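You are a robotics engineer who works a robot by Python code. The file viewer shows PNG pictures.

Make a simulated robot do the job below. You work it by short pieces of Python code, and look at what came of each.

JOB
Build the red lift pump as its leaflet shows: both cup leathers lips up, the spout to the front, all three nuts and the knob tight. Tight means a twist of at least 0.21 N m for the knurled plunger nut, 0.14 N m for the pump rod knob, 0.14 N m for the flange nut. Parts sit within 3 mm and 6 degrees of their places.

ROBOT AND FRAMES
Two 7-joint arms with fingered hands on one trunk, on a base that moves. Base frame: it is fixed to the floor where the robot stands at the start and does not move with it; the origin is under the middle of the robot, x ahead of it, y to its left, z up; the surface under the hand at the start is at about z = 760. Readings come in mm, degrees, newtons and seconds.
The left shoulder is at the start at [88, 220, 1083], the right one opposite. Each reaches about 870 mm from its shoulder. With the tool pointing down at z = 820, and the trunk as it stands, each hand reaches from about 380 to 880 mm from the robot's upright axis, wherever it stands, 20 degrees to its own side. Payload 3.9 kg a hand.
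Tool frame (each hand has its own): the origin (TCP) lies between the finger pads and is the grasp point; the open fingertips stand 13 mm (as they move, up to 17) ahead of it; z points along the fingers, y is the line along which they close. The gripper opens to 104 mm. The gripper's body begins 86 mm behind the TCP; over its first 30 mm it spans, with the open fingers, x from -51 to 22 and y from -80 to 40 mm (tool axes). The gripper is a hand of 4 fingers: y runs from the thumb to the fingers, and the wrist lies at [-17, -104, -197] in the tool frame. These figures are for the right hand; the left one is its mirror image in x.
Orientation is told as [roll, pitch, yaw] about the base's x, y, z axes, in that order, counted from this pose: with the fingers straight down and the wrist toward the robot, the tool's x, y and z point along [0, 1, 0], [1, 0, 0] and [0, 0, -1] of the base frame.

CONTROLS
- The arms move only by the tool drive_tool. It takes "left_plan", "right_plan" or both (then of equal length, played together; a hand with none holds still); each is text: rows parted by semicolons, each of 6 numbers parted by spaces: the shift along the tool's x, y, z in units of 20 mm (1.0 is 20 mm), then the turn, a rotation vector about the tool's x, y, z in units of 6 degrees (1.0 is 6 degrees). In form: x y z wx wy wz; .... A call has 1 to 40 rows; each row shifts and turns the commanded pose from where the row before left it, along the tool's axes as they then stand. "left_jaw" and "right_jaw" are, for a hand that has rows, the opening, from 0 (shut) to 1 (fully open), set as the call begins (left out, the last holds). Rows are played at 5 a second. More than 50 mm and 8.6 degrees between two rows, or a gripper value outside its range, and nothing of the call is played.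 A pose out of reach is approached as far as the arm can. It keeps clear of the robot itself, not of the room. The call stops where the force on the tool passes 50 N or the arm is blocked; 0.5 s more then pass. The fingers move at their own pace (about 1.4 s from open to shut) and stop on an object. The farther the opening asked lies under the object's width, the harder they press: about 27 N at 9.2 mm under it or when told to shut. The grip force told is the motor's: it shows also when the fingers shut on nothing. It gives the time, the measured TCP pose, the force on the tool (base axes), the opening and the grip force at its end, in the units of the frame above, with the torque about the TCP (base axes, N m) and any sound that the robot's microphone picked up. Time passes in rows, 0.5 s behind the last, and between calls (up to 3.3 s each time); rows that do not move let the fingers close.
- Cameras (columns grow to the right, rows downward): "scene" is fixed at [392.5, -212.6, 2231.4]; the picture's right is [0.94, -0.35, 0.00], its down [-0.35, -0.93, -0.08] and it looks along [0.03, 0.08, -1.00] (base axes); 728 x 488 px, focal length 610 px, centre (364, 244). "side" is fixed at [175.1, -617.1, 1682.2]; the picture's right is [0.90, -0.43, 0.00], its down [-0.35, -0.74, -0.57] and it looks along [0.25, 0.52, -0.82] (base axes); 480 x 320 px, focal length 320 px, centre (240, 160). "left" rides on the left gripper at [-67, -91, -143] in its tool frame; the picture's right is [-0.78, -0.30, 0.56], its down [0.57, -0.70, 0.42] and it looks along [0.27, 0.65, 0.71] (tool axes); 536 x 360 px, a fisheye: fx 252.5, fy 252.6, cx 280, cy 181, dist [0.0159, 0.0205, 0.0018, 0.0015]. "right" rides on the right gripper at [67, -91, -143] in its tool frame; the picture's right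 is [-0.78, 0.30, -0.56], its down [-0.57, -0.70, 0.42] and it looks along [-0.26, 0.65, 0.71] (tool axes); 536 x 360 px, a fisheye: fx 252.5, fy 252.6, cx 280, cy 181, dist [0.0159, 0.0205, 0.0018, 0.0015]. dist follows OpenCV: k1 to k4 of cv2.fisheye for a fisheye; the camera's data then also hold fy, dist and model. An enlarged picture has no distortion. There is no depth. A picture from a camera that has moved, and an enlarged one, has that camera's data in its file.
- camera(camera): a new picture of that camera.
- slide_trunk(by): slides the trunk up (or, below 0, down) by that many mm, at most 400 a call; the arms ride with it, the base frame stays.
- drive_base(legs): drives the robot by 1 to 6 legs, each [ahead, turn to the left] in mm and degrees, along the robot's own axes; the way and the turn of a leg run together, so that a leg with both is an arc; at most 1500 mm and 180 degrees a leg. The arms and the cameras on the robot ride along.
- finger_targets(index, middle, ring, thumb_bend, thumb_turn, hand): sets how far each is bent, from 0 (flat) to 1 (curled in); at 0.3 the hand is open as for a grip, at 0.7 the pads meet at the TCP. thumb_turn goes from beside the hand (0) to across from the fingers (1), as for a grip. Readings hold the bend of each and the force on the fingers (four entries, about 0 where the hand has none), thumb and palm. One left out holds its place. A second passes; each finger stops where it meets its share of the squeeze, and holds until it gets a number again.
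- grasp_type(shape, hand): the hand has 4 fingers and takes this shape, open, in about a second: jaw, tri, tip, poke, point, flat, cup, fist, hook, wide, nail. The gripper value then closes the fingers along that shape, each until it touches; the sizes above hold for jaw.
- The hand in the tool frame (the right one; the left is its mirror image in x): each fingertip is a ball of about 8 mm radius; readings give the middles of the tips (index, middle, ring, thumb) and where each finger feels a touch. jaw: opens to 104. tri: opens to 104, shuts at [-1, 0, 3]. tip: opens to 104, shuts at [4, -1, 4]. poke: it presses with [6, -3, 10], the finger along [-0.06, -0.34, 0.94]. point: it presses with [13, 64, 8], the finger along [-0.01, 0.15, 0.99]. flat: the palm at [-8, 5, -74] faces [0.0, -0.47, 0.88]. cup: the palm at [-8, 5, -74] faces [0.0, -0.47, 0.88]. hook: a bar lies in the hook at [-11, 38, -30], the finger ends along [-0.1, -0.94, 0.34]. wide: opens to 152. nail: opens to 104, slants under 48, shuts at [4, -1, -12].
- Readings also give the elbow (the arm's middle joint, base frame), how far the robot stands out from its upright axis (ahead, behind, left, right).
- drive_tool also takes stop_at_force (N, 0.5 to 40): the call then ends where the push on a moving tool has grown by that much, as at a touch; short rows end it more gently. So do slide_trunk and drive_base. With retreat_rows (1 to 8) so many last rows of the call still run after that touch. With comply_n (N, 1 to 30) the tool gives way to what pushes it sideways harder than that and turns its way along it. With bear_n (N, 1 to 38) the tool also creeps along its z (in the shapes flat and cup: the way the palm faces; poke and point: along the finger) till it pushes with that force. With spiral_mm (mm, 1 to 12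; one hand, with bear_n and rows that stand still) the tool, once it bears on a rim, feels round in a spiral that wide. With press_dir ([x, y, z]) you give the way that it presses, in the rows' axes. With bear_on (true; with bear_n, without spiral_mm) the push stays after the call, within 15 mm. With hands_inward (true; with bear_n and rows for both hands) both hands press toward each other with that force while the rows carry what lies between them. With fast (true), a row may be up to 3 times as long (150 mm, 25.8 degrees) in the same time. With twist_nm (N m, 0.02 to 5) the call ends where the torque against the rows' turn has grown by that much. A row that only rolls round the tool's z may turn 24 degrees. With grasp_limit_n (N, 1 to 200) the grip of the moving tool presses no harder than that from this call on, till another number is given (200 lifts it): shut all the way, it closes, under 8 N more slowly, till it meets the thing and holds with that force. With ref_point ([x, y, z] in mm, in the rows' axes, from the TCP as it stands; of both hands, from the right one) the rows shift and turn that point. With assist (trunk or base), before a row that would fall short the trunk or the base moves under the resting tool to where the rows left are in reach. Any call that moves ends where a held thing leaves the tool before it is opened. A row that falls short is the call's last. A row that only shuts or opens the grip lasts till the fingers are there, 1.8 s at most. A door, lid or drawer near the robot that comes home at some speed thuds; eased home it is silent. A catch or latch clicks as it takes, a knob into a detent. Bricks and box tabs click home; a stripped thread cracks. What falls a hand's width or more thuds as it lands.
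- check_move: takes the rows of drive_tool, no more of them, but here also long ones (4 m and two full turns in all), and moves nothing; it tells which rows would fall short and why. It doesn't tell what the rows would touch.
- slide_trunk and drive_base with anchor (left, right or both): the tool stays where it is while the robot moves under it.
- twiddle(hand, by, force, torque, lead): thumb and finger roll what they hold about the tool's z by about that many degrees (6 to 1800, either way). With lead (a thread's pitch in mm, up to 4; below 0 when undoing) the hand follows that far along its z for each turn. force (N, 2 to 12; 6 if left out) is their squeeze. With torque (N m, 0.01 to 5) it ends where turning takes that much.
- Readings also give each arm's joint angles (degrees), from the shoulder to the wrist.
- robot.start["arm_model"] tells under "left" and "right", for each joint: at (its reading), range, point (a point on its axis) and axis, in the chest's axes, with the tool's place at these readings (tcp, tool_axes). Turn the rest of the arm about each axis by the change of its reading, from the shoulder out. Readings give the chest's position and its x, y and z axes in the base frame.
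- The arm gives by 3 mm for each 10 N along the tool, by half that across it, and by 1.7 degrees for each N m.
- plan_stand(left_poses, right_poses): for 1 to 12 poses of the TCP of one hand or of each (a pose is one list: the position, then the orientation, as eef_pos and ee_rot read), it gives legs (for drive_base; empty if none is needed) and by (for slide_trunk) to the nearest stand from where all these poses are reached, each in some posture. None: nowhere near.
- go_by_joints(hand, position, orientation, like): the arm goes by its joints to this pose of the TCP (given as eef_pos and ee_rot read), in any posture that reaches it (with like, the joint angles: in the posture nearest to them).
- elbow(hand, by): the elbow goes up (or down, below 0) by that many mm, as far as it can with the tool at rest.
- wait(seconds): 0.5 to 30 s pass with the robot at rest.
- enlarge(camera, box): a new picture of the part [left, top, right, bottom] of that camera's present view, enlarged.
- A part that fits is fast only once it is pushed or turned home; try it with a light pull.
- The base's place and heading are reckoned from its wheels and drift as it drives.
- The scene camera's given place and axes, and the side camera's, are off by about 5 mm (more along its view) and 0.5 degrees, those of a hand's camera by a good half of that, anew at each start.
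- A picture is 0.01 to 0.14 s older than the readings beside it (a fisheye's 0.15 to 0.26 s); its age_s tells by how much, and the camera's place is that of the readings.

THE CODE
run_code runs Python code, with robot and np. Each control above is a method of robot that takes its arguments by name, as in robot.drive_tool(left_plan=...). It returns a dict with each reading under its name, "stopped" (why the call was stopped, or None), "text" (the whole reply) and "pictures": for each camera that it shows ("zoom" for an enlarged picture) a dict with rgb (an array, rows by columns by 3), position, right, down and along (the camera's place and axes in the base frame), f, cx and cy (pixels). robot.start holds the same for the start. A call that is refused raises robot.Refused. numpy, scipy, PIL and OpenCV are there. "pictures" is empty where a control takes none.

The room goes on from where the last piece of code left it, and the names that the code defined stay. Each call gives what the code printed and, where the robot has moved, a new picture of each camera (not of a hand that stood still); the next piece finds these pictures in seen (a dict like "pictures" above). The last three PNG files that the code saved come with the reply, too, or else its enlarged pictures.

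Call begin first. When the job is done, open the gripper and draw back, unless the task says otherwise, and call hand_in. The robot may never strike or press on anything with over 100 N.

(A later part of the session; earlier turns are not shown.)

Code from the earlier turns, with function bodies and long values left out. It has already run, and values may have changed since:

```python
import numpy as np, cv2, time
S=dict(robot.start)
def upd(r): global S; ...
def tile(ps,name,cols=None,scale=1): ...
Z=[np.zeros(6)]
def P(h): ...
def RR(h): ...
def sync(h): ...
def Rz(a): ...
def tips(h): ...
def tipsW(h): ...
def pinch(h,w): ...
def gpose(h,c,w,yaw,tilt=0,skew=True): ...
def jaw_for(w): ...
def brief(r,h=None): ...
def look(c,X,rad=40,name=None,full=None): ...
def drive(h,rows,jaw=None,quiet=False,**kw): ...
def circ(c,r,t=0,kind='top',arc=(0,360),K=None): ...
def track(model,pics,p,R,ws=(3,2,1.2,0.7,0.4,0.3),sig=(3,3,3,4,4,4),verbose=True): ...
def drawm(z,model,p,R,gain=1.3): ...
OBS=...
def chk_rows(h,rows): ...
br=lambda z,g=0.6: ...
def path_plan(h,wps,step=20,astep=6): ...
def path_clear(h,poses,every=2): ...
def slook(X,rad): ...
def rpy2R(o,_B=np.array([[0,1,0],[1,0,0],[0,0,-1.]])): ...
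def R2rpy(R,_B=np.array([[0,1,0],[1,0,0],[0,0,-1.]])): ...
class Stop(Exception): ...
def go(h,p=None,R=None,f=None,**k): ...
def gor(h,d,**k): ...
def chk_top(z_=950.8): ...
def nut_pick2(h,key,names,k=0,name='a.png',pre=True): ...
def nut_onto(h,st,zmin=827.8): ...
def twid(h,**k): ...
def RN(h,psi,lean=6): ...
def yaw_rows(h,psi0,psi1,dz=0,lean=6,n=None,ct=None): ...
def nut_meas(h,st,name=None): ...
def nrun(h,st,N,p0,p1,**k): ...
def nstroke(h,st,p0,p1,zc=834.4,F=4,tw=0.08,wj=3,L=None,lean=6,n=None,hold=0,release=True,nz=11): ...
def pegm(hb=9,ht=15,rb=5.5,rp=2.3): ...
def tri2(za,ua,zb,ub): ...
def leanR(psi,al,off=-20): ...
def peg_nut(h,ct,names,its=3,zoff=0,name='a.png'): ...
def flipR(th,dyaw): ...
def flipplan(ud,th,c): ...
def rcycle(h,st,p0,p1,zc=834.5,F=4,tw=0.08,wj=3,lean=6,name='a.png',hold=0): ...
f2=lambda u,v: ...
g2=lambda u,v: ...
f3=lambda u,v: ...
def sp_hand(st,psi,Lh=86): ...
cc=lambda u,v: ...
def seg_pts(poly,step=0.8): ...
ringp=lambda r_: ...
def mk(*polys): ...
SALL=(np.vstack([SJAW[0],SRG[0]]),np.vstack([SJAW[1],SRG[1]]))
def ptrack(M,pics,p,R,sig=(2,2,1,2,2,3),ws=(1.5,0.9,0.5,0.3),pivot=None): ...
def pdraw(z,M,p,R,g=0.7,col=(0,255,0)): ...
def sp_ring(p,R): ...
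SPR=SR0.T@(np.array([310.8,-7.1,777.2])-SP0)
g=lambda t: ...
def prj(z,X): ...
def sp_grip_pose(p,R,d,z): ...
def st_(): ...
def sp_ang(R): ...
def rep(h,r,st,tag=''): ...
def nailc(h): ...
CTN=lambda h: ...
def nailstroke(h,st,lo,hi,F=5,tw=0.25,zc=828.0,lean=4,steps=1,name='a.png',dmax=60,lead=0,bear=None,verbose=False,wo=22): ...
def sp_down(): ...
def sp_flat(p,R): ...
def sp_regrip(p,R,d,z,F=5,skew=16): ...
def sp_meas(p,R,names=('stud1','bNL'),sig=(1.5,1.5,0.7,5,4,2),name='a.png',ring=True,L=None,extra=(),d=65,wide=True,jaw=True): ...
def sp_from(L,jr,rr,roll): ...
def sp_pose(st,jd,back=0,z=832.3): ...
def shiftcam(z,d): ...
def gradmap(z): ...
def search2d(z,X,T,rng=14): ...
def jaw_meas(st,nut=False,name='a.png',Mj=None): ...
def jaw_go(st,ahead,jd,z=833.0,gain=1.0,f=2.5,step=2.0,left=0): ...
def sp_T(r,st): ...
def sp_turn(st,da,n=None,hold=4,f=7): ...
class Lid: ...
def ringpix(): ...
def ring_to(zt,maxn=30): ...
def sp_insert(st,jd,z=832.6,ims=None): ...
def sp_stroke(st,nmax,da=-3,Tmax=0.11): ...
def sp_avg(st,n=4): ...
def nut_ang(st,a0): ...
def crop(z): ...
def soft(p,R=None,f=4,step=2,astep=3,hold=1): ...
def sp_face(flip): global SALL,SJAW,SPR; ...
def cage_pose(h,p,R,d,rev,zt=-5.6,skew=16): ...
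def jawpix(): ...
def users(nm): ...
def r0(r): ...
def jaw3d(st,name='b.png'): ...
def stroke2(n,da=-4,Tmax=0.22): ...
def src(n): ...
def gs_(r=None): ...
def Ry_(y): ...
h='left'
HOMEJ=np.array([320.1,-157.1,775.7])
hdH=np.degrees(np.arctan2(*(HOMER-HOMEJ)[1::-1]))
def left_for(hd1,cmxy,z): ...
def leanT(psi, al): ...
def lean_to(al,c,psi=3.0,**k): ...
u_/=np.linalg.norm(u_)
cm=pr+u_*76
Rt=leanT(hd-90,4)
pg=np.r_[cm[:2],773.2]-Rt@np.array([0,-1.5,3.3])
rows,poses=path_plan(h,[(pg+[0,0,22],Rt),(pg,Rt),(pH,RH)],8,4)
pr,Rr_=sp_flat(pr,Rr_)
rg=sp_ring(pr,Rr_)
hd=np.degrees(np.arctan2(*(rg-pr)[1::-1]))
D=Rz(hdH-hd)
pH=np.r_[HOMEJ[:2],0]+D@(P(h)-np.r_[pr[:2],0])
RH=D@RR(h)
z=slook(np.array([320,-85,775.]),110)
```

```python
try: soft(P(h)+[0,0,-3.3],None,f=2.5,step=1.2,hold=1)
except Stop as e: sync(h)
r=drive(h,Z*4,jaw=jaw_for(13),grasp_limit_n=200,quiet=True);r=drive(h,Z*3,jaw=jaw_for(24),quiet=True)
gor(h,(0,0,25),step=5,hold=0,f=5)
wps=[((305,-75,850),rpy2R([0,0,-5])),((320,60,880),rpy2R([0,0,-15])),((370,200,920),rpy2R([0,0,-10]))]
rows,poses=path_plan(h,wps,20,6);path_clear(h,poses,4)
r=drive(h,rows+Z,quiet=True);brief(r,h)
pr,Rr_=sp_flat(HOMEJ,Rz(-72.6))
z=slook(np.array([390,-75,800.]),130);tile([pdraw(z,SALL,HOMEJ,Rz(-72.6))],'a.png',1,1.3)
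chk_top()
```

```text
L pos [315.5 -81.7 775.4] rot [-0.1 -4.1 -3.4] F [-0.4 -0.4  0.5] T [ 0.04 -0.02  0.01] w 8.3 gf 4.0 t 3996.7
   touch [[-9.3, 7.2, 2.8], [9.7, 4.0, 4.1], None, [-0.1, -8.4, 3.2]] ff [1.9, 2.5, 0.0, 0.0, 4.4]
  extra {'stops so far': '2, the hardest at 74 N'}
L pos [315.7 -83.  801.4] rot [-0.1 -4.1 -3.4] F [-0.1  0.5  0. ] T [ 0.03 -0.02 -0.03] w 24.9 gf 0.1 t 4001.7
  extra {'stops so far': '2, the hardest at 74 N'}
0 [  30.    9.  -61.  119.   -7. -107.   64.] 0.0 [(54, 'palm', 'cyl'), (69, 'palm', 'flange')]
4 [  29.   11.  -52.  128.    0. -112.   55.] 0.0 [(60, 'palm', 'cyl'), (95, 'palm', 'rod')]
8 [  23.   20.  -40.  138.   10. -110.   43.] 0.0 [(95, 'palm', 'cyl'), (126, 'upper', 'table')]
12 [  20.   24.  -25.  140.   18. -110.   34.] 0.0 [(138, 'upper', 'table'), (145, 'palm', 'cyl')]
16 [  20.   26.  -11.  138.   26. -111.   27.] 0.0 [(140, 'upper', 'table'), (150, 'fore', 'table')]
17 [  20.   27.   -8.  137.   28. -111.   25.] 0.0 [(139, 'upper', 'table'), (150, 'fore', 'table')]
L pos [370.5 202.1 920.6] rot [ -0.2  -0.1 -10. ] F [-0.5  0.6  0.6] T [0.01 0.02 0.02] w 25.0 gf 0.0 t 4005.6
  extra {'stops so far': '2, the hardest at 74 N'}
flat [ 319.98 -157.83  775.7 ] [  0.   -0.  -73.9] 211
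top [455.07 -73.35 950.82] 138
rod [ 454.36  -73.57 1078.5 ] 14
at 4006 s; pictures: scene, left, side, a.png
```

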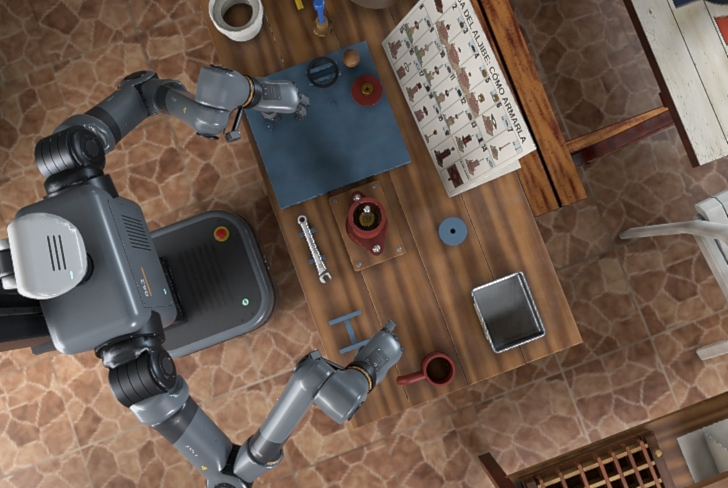

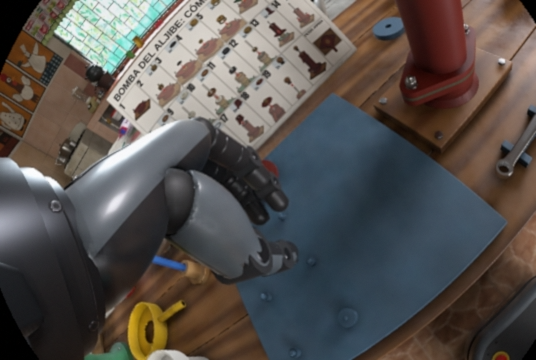

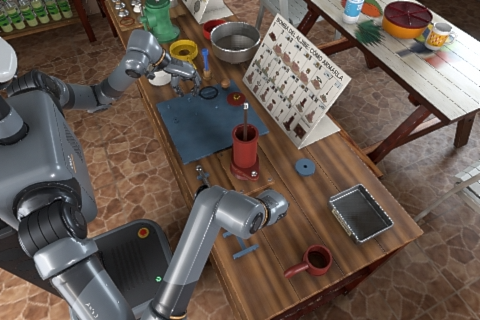

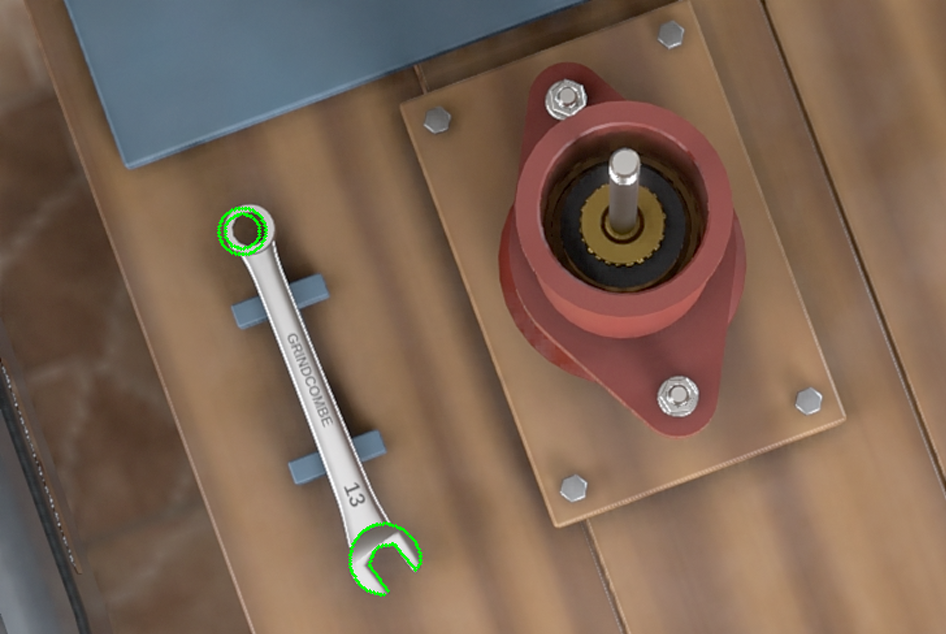

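```python
ims=[]
for X,rad in (((680,250,830),110),((680,60,830),110)):
    ims.append(br(slook(np.array(X,float),rad),0.9))
ims.append(br(slook(np.array([530,285,785.]),85),0.7))
ims.append(br(slook(np.array([460,-450,790.]),75),0.7))
tile(ims,'a.png',2,1)
```

```text
at 4006 s; pictures: a.png
```

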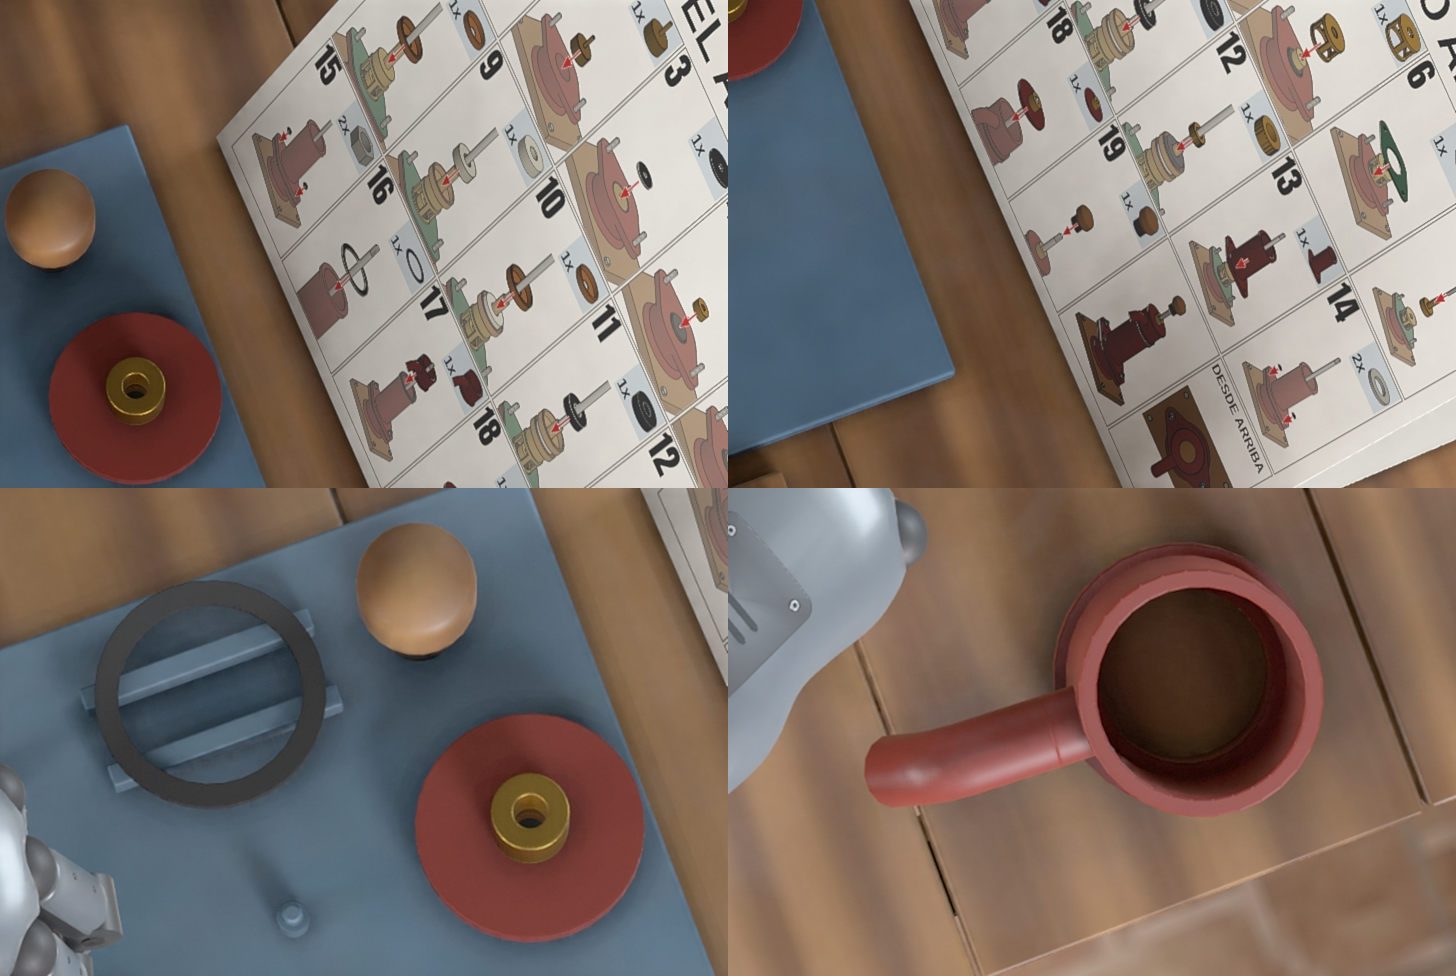

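```python
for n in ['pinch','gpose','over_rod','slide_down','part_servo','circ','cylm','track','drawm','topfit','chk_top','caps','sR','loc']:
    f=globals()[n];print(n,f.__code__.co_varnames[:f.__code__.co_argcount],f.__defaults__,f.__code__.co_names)
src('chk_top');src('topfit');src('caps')
print(OBS)
print(pinch('left',78))
for t in (35,-35):
    p_,R_=gpose('left',np.array([485.35,315.2,778.8]),78,30,t);print(t,np.round(p_,1),np.round(R2rpy(R_),1),np.round(p_+R_@[17,-104,-197]))
```

```text
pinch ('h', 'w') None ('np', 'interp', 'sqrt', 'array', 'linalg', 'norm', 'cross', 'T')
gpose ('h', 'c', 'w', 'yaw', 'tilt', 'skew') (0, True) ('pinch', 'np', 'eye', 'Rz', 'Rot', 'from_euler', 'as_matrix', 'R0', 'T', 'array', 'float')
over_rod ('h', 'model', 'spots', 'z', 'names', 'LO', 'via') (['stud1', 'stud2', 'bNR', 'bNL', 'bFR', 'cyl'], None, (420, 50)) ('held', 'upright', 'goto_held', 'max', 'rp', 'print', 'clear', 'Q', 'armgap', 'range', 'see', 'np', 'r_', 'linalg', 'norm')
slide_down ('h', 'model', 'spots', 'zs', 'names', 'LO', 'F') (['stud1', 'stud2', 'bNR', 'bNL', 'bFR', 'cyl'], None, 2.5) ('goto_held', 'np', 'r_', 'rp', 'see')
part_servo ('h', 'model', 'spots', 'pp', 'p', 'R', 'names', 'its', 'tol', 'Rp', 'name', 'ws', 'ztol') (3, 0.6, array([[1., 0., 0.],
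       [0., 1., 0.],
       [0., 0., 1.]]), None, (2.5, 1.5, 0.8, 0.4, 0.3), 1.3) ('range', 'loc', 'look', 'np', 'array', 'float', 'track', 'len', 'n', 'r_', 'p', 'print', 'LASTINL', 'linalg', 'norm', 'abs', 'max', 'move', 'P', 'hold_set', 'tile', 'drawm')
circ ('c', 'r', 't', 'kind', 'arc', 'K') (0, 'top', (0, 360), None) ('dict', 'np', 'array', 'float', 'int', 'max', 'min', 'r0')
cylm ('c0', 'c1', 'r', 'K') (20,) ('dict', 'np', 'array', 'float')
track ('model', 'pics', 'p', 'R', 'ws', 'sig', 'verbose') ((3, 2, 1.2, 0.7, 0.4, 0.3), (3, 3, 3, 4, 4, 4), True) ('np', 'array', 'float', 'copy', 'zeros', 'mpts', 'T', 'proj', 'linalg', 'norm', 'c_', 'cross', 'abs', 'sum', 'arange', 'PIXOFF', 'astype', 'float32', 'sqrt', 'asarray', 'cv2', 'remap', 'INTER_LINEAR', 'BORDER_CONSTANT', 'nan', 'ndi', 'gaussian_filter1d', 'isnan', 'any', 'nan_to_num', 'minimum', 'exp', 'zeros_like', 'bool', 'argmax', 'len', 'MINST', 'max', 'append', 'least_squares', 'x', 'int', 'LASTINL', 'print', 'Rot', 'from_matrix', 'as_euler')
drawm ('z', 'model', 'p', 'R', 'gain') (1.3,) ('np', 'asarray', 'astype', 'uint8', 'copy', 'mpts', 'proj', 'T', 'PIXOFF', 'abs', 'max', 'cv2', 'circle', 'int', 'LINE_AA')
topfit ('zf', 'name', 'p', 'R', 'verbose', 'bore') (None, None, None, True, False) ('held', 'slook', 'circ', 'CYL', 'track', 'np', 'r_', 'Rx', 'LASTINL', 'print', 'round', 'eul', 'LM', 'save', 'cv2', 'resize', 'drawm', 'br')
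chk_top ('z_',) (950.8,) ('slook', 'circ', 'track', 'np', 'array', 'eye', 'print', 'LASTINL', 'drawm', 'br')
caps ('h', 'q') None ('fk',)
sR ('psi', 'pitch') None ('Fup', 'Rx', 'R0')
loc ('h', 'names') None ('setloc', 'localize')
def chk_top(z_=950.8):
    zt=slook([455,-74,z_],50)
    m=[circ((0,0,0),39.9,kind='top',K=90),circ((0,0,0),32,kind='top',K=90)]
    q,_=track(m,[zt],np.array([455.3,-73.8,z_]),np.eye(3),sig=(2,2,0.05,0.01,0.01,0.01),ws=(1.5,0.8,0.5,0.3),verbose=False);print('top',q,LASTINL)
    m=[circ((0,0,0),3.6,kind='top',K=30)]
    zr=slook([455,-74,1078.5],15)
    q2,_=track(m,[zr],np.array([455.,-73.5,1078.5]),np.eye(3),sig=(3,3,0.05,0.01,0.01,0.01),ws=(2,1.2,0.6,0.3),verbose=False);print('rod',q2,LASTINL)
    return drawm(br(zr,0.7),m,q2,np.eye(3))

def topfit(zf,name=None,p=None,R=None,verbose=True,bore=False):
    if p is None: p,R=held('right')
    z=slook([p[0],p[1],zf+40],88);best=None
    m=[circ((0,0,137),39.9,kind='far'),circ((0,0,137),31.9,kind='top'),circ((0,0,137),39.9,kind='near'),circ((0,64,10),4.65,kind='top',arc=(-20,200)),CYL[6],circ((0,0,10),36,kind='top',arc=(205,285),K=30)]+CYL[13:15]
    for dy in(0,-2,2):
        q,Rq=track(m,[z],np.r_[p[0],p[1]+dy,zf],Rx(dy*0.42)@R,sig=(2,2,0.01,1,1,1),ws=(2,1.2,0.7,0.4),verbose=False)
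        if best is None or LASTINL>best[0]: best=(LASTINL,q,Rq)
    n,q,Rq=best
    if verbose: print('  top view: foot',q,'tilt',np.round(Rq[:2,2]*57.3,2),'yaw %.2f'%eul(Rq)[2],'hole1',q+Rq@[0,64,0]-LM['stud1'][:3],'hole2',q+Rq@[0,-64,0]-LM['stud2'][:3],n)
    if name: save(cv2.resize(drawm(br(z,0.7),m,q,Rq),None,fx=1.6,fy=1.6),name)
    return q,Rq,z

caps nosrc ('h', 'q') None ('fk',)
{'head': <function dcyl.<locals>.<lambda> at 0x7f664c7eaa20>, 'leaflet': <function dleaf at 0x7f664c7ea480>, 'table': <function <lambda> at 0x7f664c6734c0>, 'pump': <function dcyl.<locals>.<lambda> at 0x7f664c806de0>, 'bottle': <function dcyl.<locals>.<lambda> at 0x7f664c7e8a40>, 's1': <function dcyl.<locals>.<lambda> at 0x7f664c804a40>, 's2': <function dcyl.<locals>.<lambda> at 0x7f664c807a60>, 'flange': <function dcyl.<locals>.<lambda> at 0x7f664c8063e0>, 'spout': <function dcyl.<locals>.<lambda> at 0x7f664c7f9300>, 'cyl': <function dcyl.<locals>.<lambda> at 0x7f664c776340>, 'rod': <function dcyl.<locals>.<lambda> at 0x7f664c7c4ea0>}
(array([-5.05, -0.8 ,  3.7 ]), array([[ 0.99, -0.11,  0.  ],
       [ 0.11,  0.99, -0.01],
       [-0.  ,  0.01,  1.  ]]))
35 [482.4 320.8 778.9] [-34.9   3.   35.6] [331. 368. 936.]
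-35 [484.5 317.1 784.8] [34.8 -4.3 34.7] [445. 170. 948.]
at 4006 s; pictures: none, as the robot has not moved
```

```python
RINGM=[circ((0,0,0),38.8,kind='top',K=90),circ((0,0,0),31,kind='top',K=80)]
def ringfit(c,zt,sig=3):
    z=slook(np.r_[c[:2],zt],50)
    q,_=track(RINGM,[z],np.r_[c[:2],zt],np.eye(3),sig=(sig,sig,0.05,0.01,0.01,0.01),ws=(2.5,1.5,0.8,0.5,0.3),verbose=False);print('ring',q,LASTINL)
    return q,drawm(br(z,0.6),RINGM,q,np.eye(3))
qr,im=ringfit(np.array([485.35,315.2]),780.3)
r=robot.grasp_type(shape='tip',hand=h);upd(r);sync(h)
r=drive(h,Z*6,jaw=jaw_for(92),grasp_limit_n=200,quiet=True);print(tips(h),S[h+'_gripper_width'])
cR=np.r_[qr[:2],779.0]
pa,Ra=gpose(h,cR,77,30,36)
wps=[(pa+[0,0,70],Ra),(pa,Ra),(pa+[0,0,120],Ra),gpose(h,np.array([450,150,1060.]),77,5,36),gpose(h,np.array([455,20,1105.]),77,-10,36),gpose(h,np.array([455,-73.5,1105.]),77,-15,36),gpose(h,np.array([455,-73.5,956.]),77,-15,36)]
rows,poses=path_plan(h,wps,35,8);print(len(rows));path_clear(h,poses,3);print(chk_rows(h,rows))
tile([im],'a.png',1,1)
```

```text
ring [485.28 314.96 780.3 ] 140
[[-11.8  52.4   4.3]
 [ 10.7  -3.2 -46.1]
 [ 29.9  -6.4 -53.8]
 [ -0.3 -55.6   3.4]] 92.3
34
0 [  18.   35.   -7.  136.   33. -103.   34.] 0.0 [(159, 'upper', 'table'), (165, 'fore', 'table')]
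3 [ 12.  29.   0. 128.  28. -93.  41.] 0.0 [(113, 'palm', 'bottle'), (153, 'fore', 'table')]
6 [ 11.  23.   6. 119.  24. -83.  51.] 0.0 [(40, 'palm', 'bottle'), (119, 'neck', 'bottle')]
9 [  8.  19.   7. 112.  21. -74.  53.] 0.0 [(17, 'palm', 'bottle'), (59, 'palm', 'table')]
12 [ 11.  20.   8. 115.  22. -79.  54.] 0.0 [(17, 'palm', 'bottle'), (96, 'palm', 'table')]
15 [ 19.  24.   9. 120.  27. -91.  56.] 0.0 [(74, 'palm', 'bottle'), (137, 'fore', 'table')]
18 [  29.   24.    6.  123.   34. -102.   58.] 0.0 [(111, 'upper', 'table'), (127, 'fore', 'table')]
21 [  42.   23.    3.  122.   42. -110.   60.] 0.0 [(101, 'upper', 'table'), (117, 'fore', 'table')]
24 [  53.   18.   -4.  114.   45. -109.   61.] 0.0 [(118, 'upper', 'table'), (134, 'fore', 'table')]
27 [  61.   12.  -12.  106.   44. -104.   62.] 0.0 [(94, 'palm', 'rod'), (136, 'neck', 'rod')]
30 [ 54.  10. -18. 106.  40. -98.  60.] 0.0 [(36, 'palm', 'rod'), (78, 'neck', 'rod')]
33 [ 42.  10. -23. 109.  35. -89.  57.] 0.0 [(30, 'palm', 'rod'), (39, 'palm', 'cyl')]
every row is in reach
left fingertips at the last pose, as now bent (base frame): [[506.0, -88.0, 958.0], [460.0, -32.0, 988.0], [459.0, -11.0, 983.0], [401.0, -60.0, 957.0]]
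at 4009 s; pictures: scene, left, side, a.png
```

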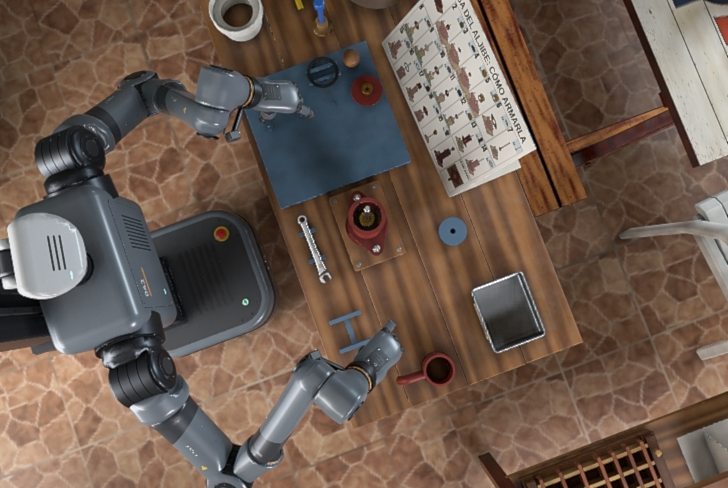

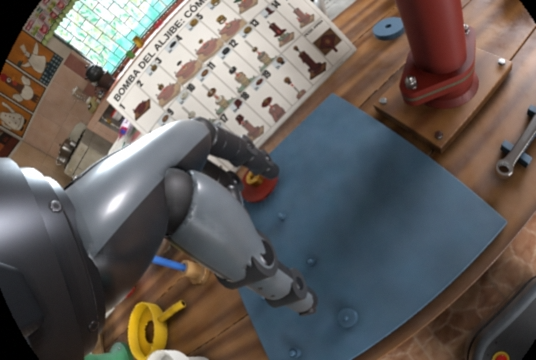

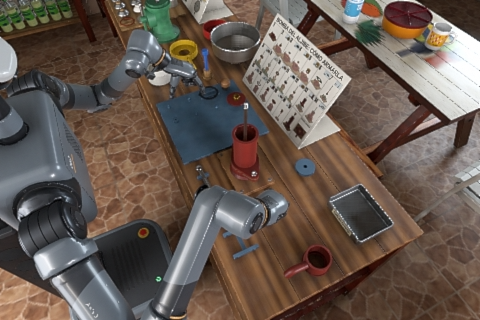

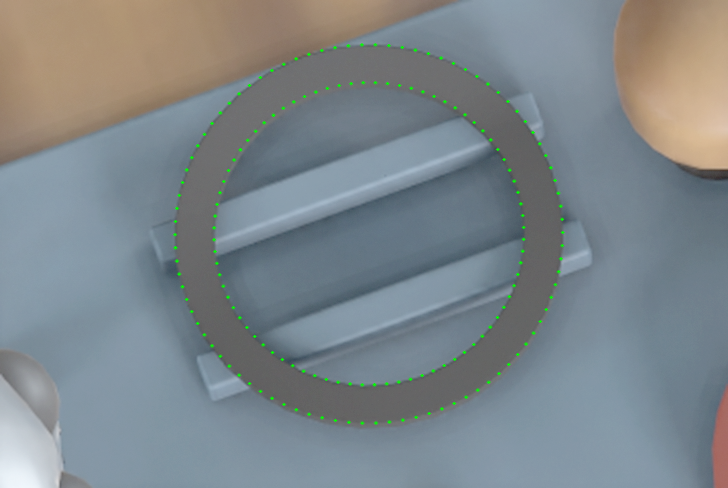

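```python
pa,Ra=gpose(h,cR,77,42,36)
wps=[(pa+[-20,-30,110],Ra),(pa+[0,0,45],Ra),(pa,Ra)]
rows,poses=path_plan(h,wps,20,6);path_clear(h,poses,2)
go(h,wps[0][0],Ra,step=20,hold=0);go(h,wps[1][0],Ra,step=10,hold=2,f=6)
zs=slook(np.array([490,360,800.]),130);zd=look('side',np.array([490,360,830.]),130);zl=look('left',cR,70)
tile([br(zs,0.8),br(zd,0.8),br(zl,0.7)],'a.png',2,0.95)
print(tipsW(h))
```

```text
0 [  19.   35.   -8.  137.   33. -105.   35.] 0.0 [(155, 'upper', 'table'), (165, 'fore', 'table')]
2 [  16.   33.   -6.  135.   29. -101.   40.] 0.0 [(162, 'upper', 'table'), (164, 'fore', 'table')]
4 [ 14.  30.  -4. 133.  24. -98.  46.] 0.0 [(155, 'palm', 'bottle'), (161, 'fore', 'table')]
6 [ 13.  27.  -2. 131.  20. -96.  53.] 0.0 [(131, 'palm', 'bottle'), (157, 'fore', 'table')]
8 [ 12.  24.  -1. 129.  15. -93.  60.] 0.0 [(109, 'palm', 'bottle'), (150, 'fore', 'table')]
10 [ 12.  21.   0. 126.  10. -91.  67.] 0.0 [(89, 'palm', 'bottle'), (143, 'fore', 'table')]
12 [ 11.  19.   1. 123.   8. -86.  70.] 0.0 [(65, 'palm', 'bottle'), (130, 'palm', 'table')]
14 [  9.  19.   2. 118.   9. -80.  69.] 0.0 [(41, 'palm', 'bottle'), (97, 'palm', 'table')]
16 [  7.  19.   2. 115.   8. -75.  68.] 0.0 [(32, 'palm', 'bottle'), (66, 'palm', 'table')]
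18 [  5.  17.   1. 112.   7. -70.  68.] 0.0 [(32, 'palm', 'bottle'), (36, 'palm', 'table')]
L pos [459.1 289.2 888.4] rot [-36.    3.3  47.7] F [-0.3 -0.1  0. ] T [0. 0. 0.] w 92.3 gf 0.1 t 4011.1
  extra {'stops so far': '2, the hardest at 74 N'}
L pos [479.4 320.1 824.6] rot [-35.8   3.   47.5] F [ 0.09  0.26 -0.04] T [0.01 0.01 0.01] w 92.3 gf 0.0 t 4014.6
  extra {'stops so far': '2, the hardest at 74 N'}
[[525.   350.47 824.82]
 [453.28 342.8  855.4 ]
 [436.13 353.78 850.58]
 [444.75 277.28 824.55]]
at 4015 s; pictures: scene, left, side, a.png
```

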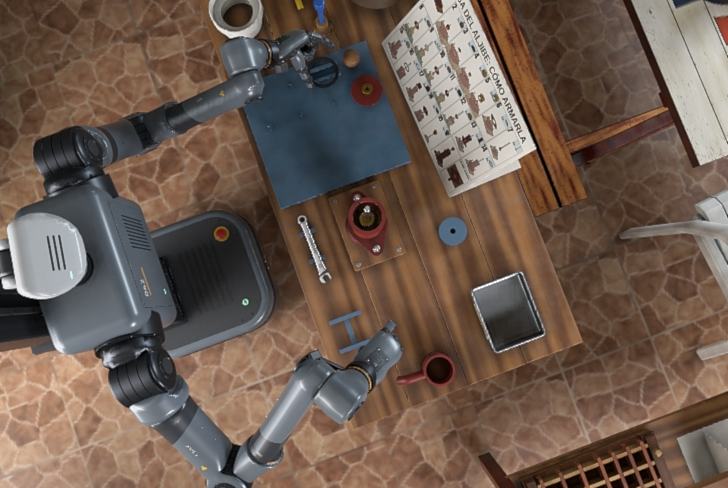

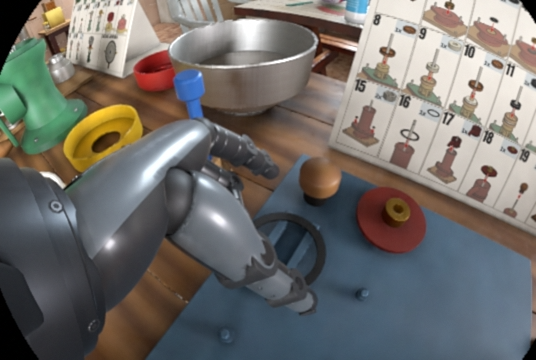

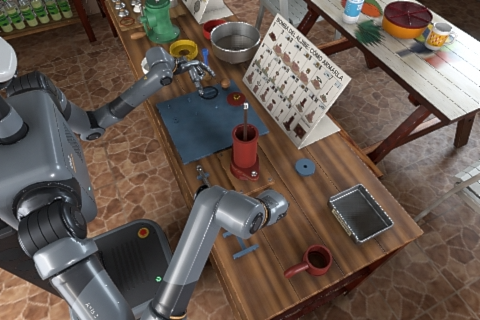

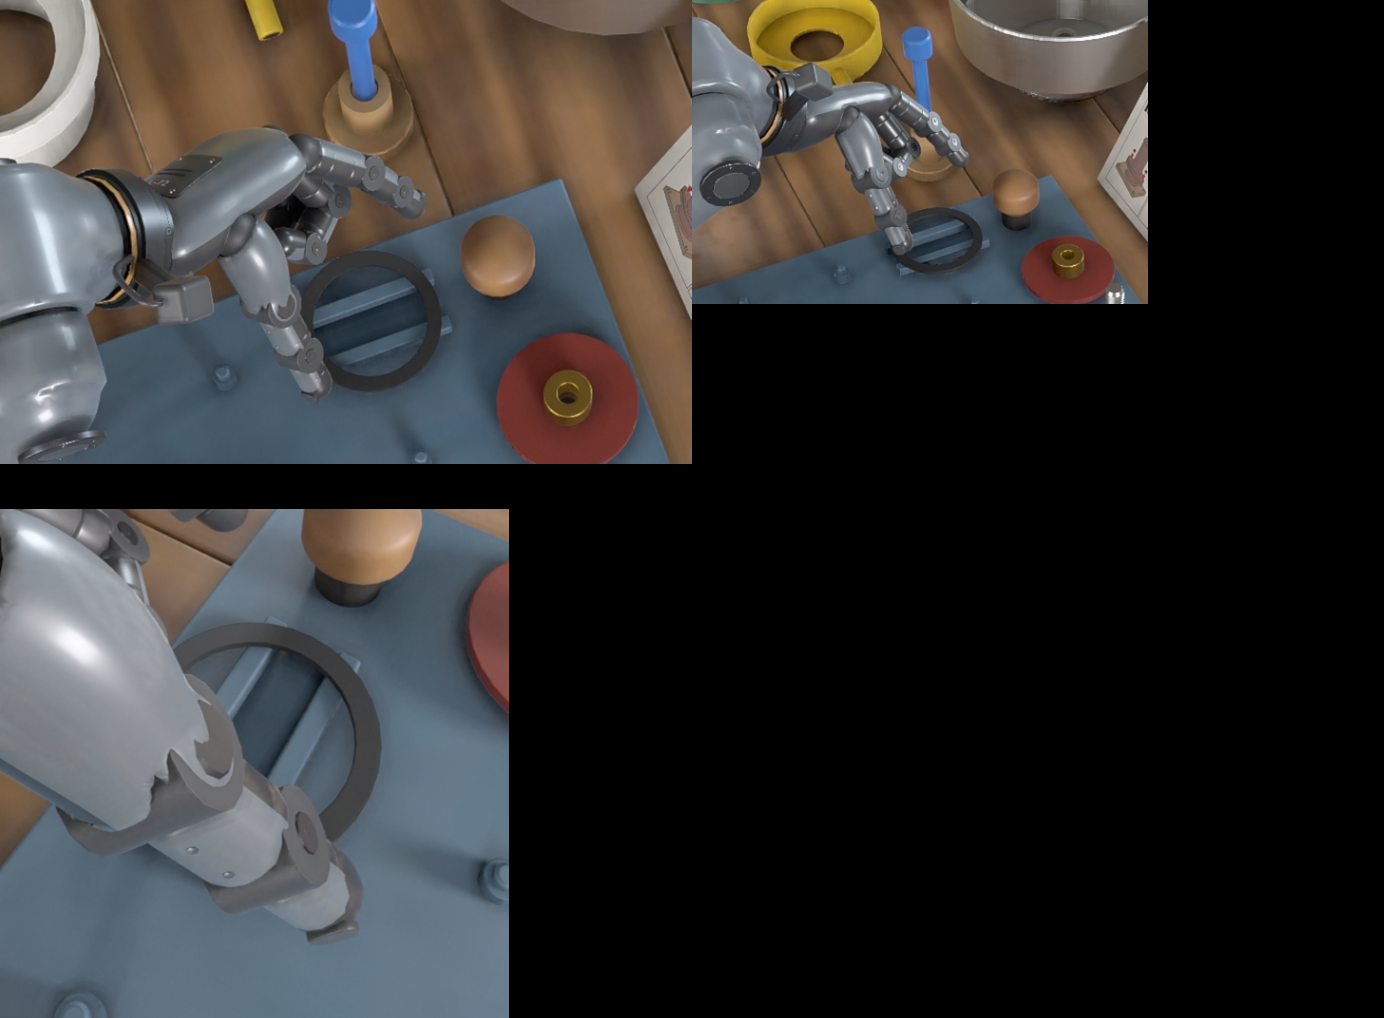

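```python
go(h,pa+[0,0,12],Ra,step=6,hold=0,f=4)
try: go(h,pa+[0,0,-0.5],Ra,step=2,hold=2,f=2.5)
except Stop as e: sync(h);print(e)
tw=tips(h)@rpy2R(S[h+'_ee_rot']).T+np.array(S[h+'_eef_pos']);print(tw[[0,3]],tw[[0,3]].mean(0))
zs=slook(cR,75);zd=look('side',cR,70);zl=look('left',cR,60)
tile([br(zs,0.8),br(zd,0.8),br(zl,0.7)],'a.png',2,0.95)
```

```text
L pos [481.2 320.8 791.6] rot [-35.8   3.   47.5] F [-0.2 -0.1  0.6] T [0.05 0.01 0.02] w 92.3 gf 0.0 t 4016.9
  extra {'stops so far': '2, the hardest at 74 N'}
L pos [482.3 319.5 778. ] rot [-35.8   3.   47.5] F [0.2 0.1 0.1] T [ 0.   -0.02 -0.01] w 92.3 gf 0.0 t 4018.8
  extra {'stops so far': '2, the hardest at 74 N'}
[[526.68 350.05 778.67]
 [446.34 276.96 778.33]] [486.51 313.5  778.5 ]
at 4019 s; pictures: scene, left, side, a.png
```

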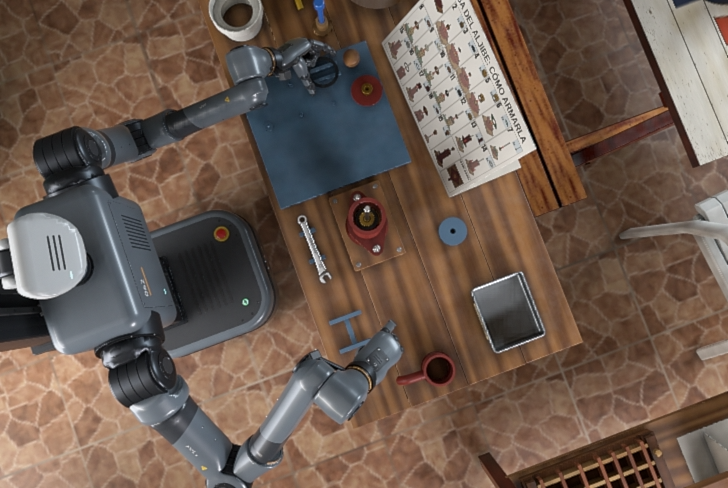

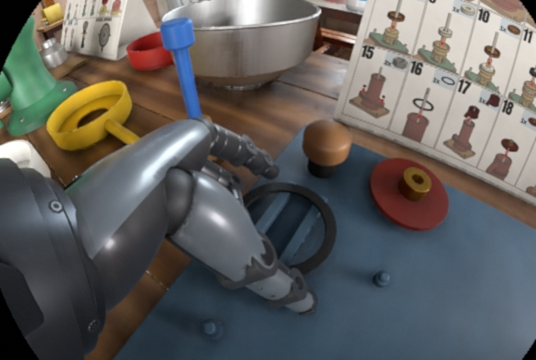

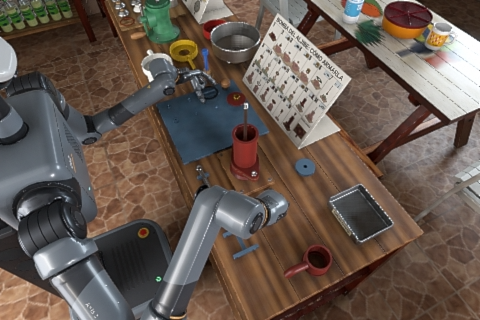

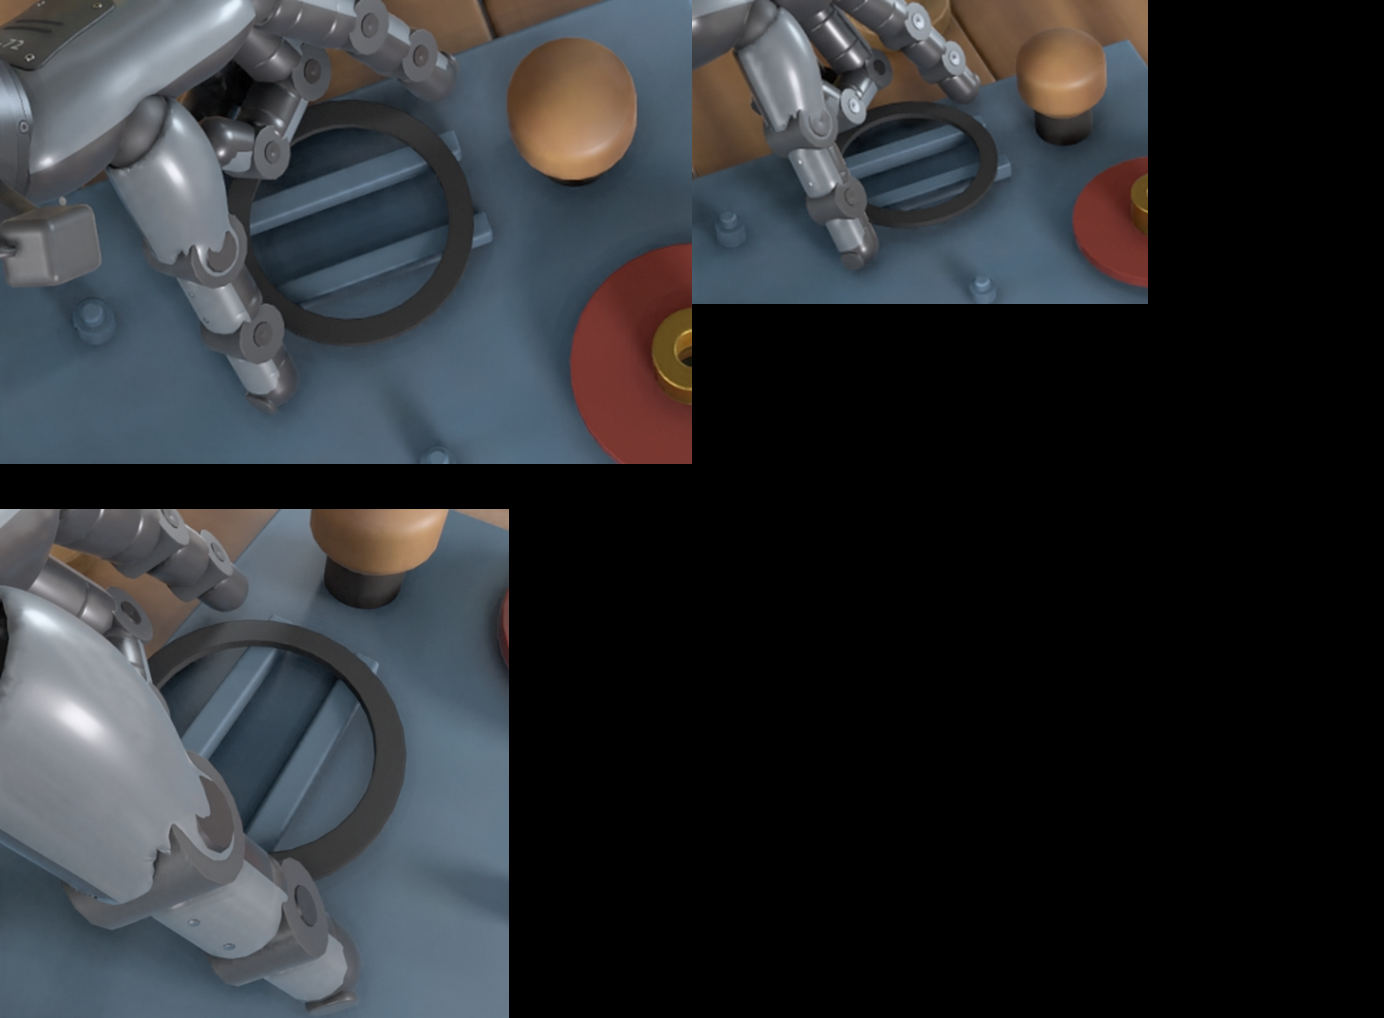

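```python
r=drive(h,Z*4,jaw=jaw_for(83),grasp_limit_n=200,quiet=True)
gor(h,(-1.0,1.2,0),step=1.5,hold=2)
def tipmid():
    tw=tips(h)@rpy2R(S[h+'_ee_rot']).T+np.array(S[h+'_eef_pos']);print('tips',np.round(tw[[0,3]],1).tolist(),'mid',np.round(tw[[0,3]].mean(0),1));return tw[[0,3]].mean(0)
tipmid()
r=drive(h,Z*10,jaw=jaw_for(60),grasp_limit_n=5,quiet=True);gs_();tipmid()
soft(P(h)+[0,0,10],None,f=4,step=2.5,hold=2);m_=tipmid()
zs=slook(cR,75);zd=look('side',cR,70);zl=look('left',cR+[0,0,10],60)
tile([br(zs,0.8),br(zd,0.8),br(zl,0.7)],'a.png',2,0.95)
```

```text
L pos [480.4 321.2 780.5] rot [-35.8   3.   47.5] F [ 0.2   0.21 -0.18] T [-0.04  0.02  0.  ] w 83.1 gf 0.0 t 4021.6
  extra {'stops so far': '2, the hardest at 74 N'}
tips [[521.3, 349.4, 781.8], [447.7, 282.9, 780.3]] mid [484.5 316.1 781.1]
    [480.2, 321.2, 781.0] [-35.8, 3.3, 47.6] w 73.9 ff [4.1, 0.0, 0.1, 0.0, 5.7, 0.0] [[-9.8, 37.0, 3.1], None, None, [1.0, -43.7, 6.4]]
tips [[518.0, 345.8, 781.7], [450.3, 286.0, 781.4]] mid [484.1 315.9 781.6]
L pos [481.2 321.  789.5] rot [-35.8   3.1  47.7] F [-0.09  0.25 -0.44] T [0.04 0.02 0.01] w 73.6 gf 4.6 t 4025.6
   touch [[-9.1, 37.0, 3.8], None, None, [-0.7, -39.0, 2.6]] ff [4.5, 0.1, 0.1, 0.0, 4.5]
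  extra {'stops so far': '2, the hardest at 74 N'}
tips [[518.9, 345.6, 790.4], [451.2, 286.5, 788.8]] mid [485.1 316.1 789.6]
at 4026 s; pictures: scene, left, side, a.png
```

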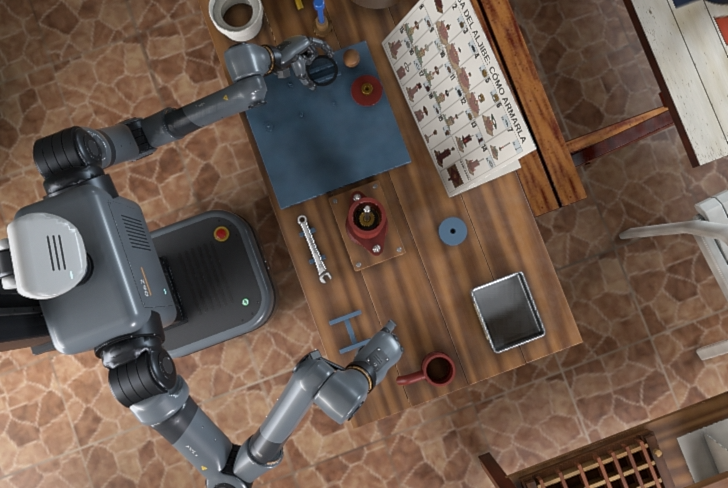

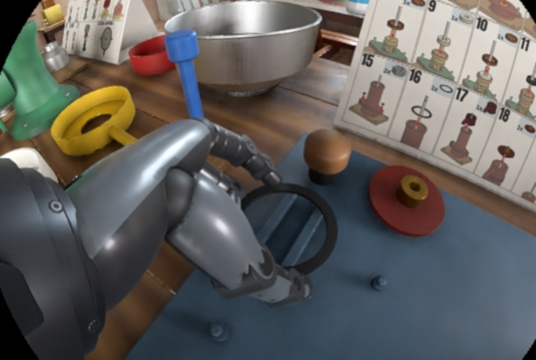

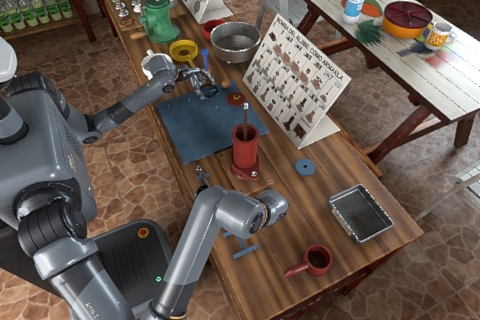

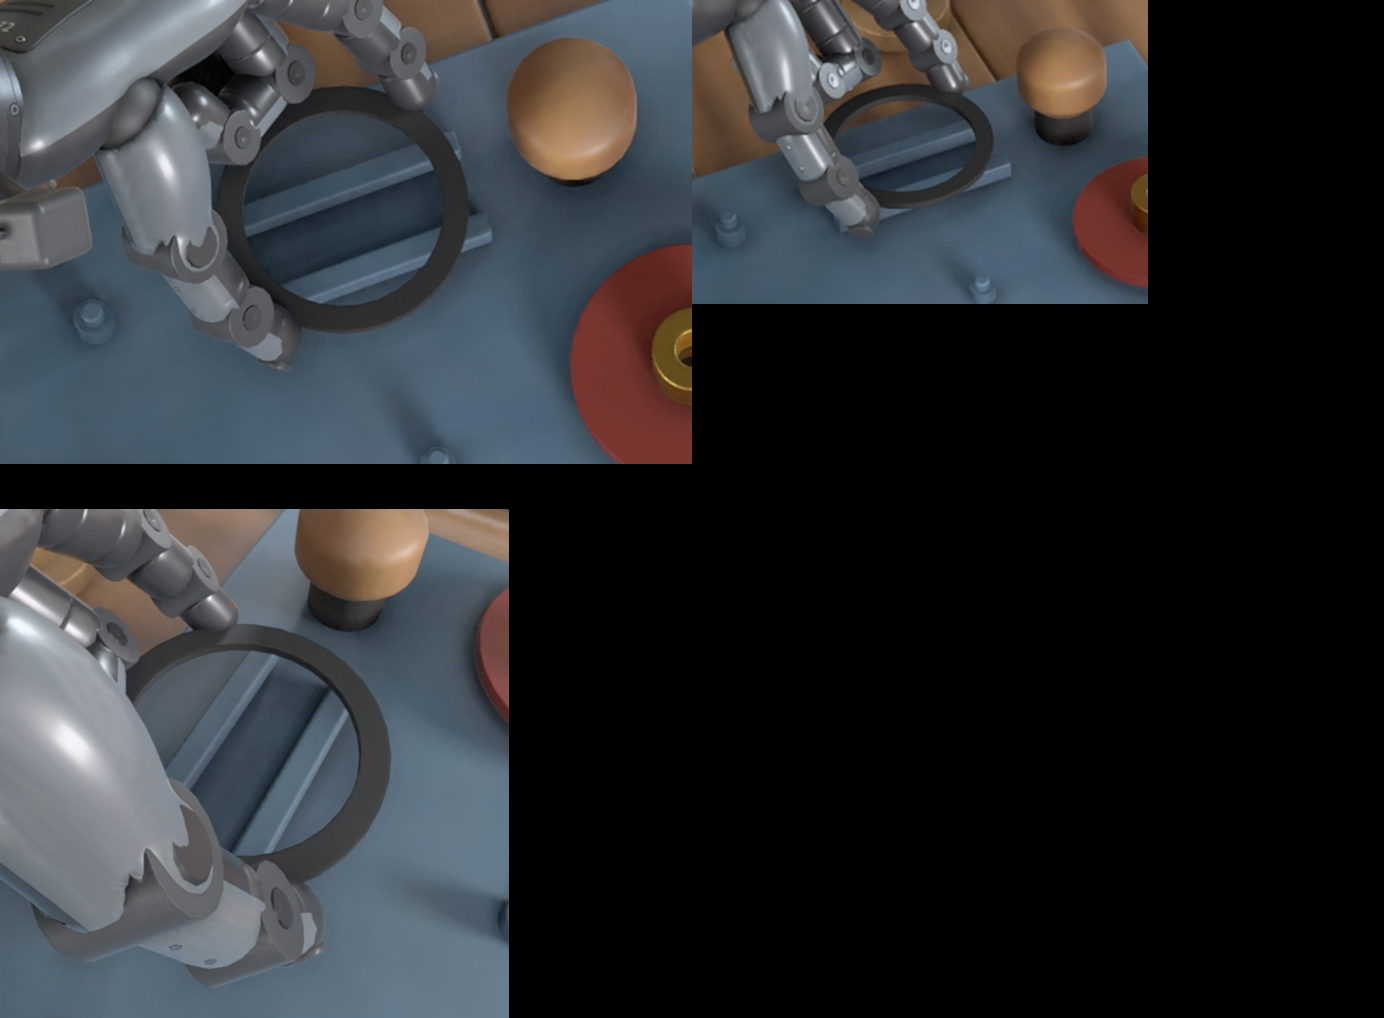

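```python
z0=look('left',cR+[0,0,10],50)
r=robot.wait(seconds=10);upd(r);gs_()
z1=look('left',cR+[0,0,10],50)
def ring3d(c,cams=('left',),sig=(2,2,2,3,3,0.01)):
    zs=[slook(c,55)]+[look(cm_,c,52) for cm_ in cams]
    q,Rq=track(RINGM,zs,np.array(c,float),np.eye(3),sig=sig,ws=(2.5,1.5,0.8,0.5,0.3),verbose=False);print('ring top',q,'tilt',np.round(np.degrees(Rq[:2,2]),1),LASTINL)
    return q,Rq,[drawm(br(z,0.6),RINGM,q,Rq) for z in zs]
a=np.asarray(z0['rgb']).astype(int);b=np.asarray(z1['rgb']).astype(int)
q,Rq,ims=ring3d(m_+[0,0,-0.5])
tile([np.clip(np.abs(a-b)*4,0,255).astype(np.uint8)]+ims,'a.png',2,0.9)
```

```text
[481.1, 321.0, 789.4] [-35.8, 3.1, 47.7] w 73.1 ff [4.6, 0.0, 0.0, 0.0, 4.6, 0.1] [[-8.6, 36.7, 4.0], None, None, [-1.6, -39.2, 3.7]]
ring top [484.39 316.83 787.62] tilt [-0.1 -0.1] 182
at 4037 s; pictures: scene, side, a.png
```

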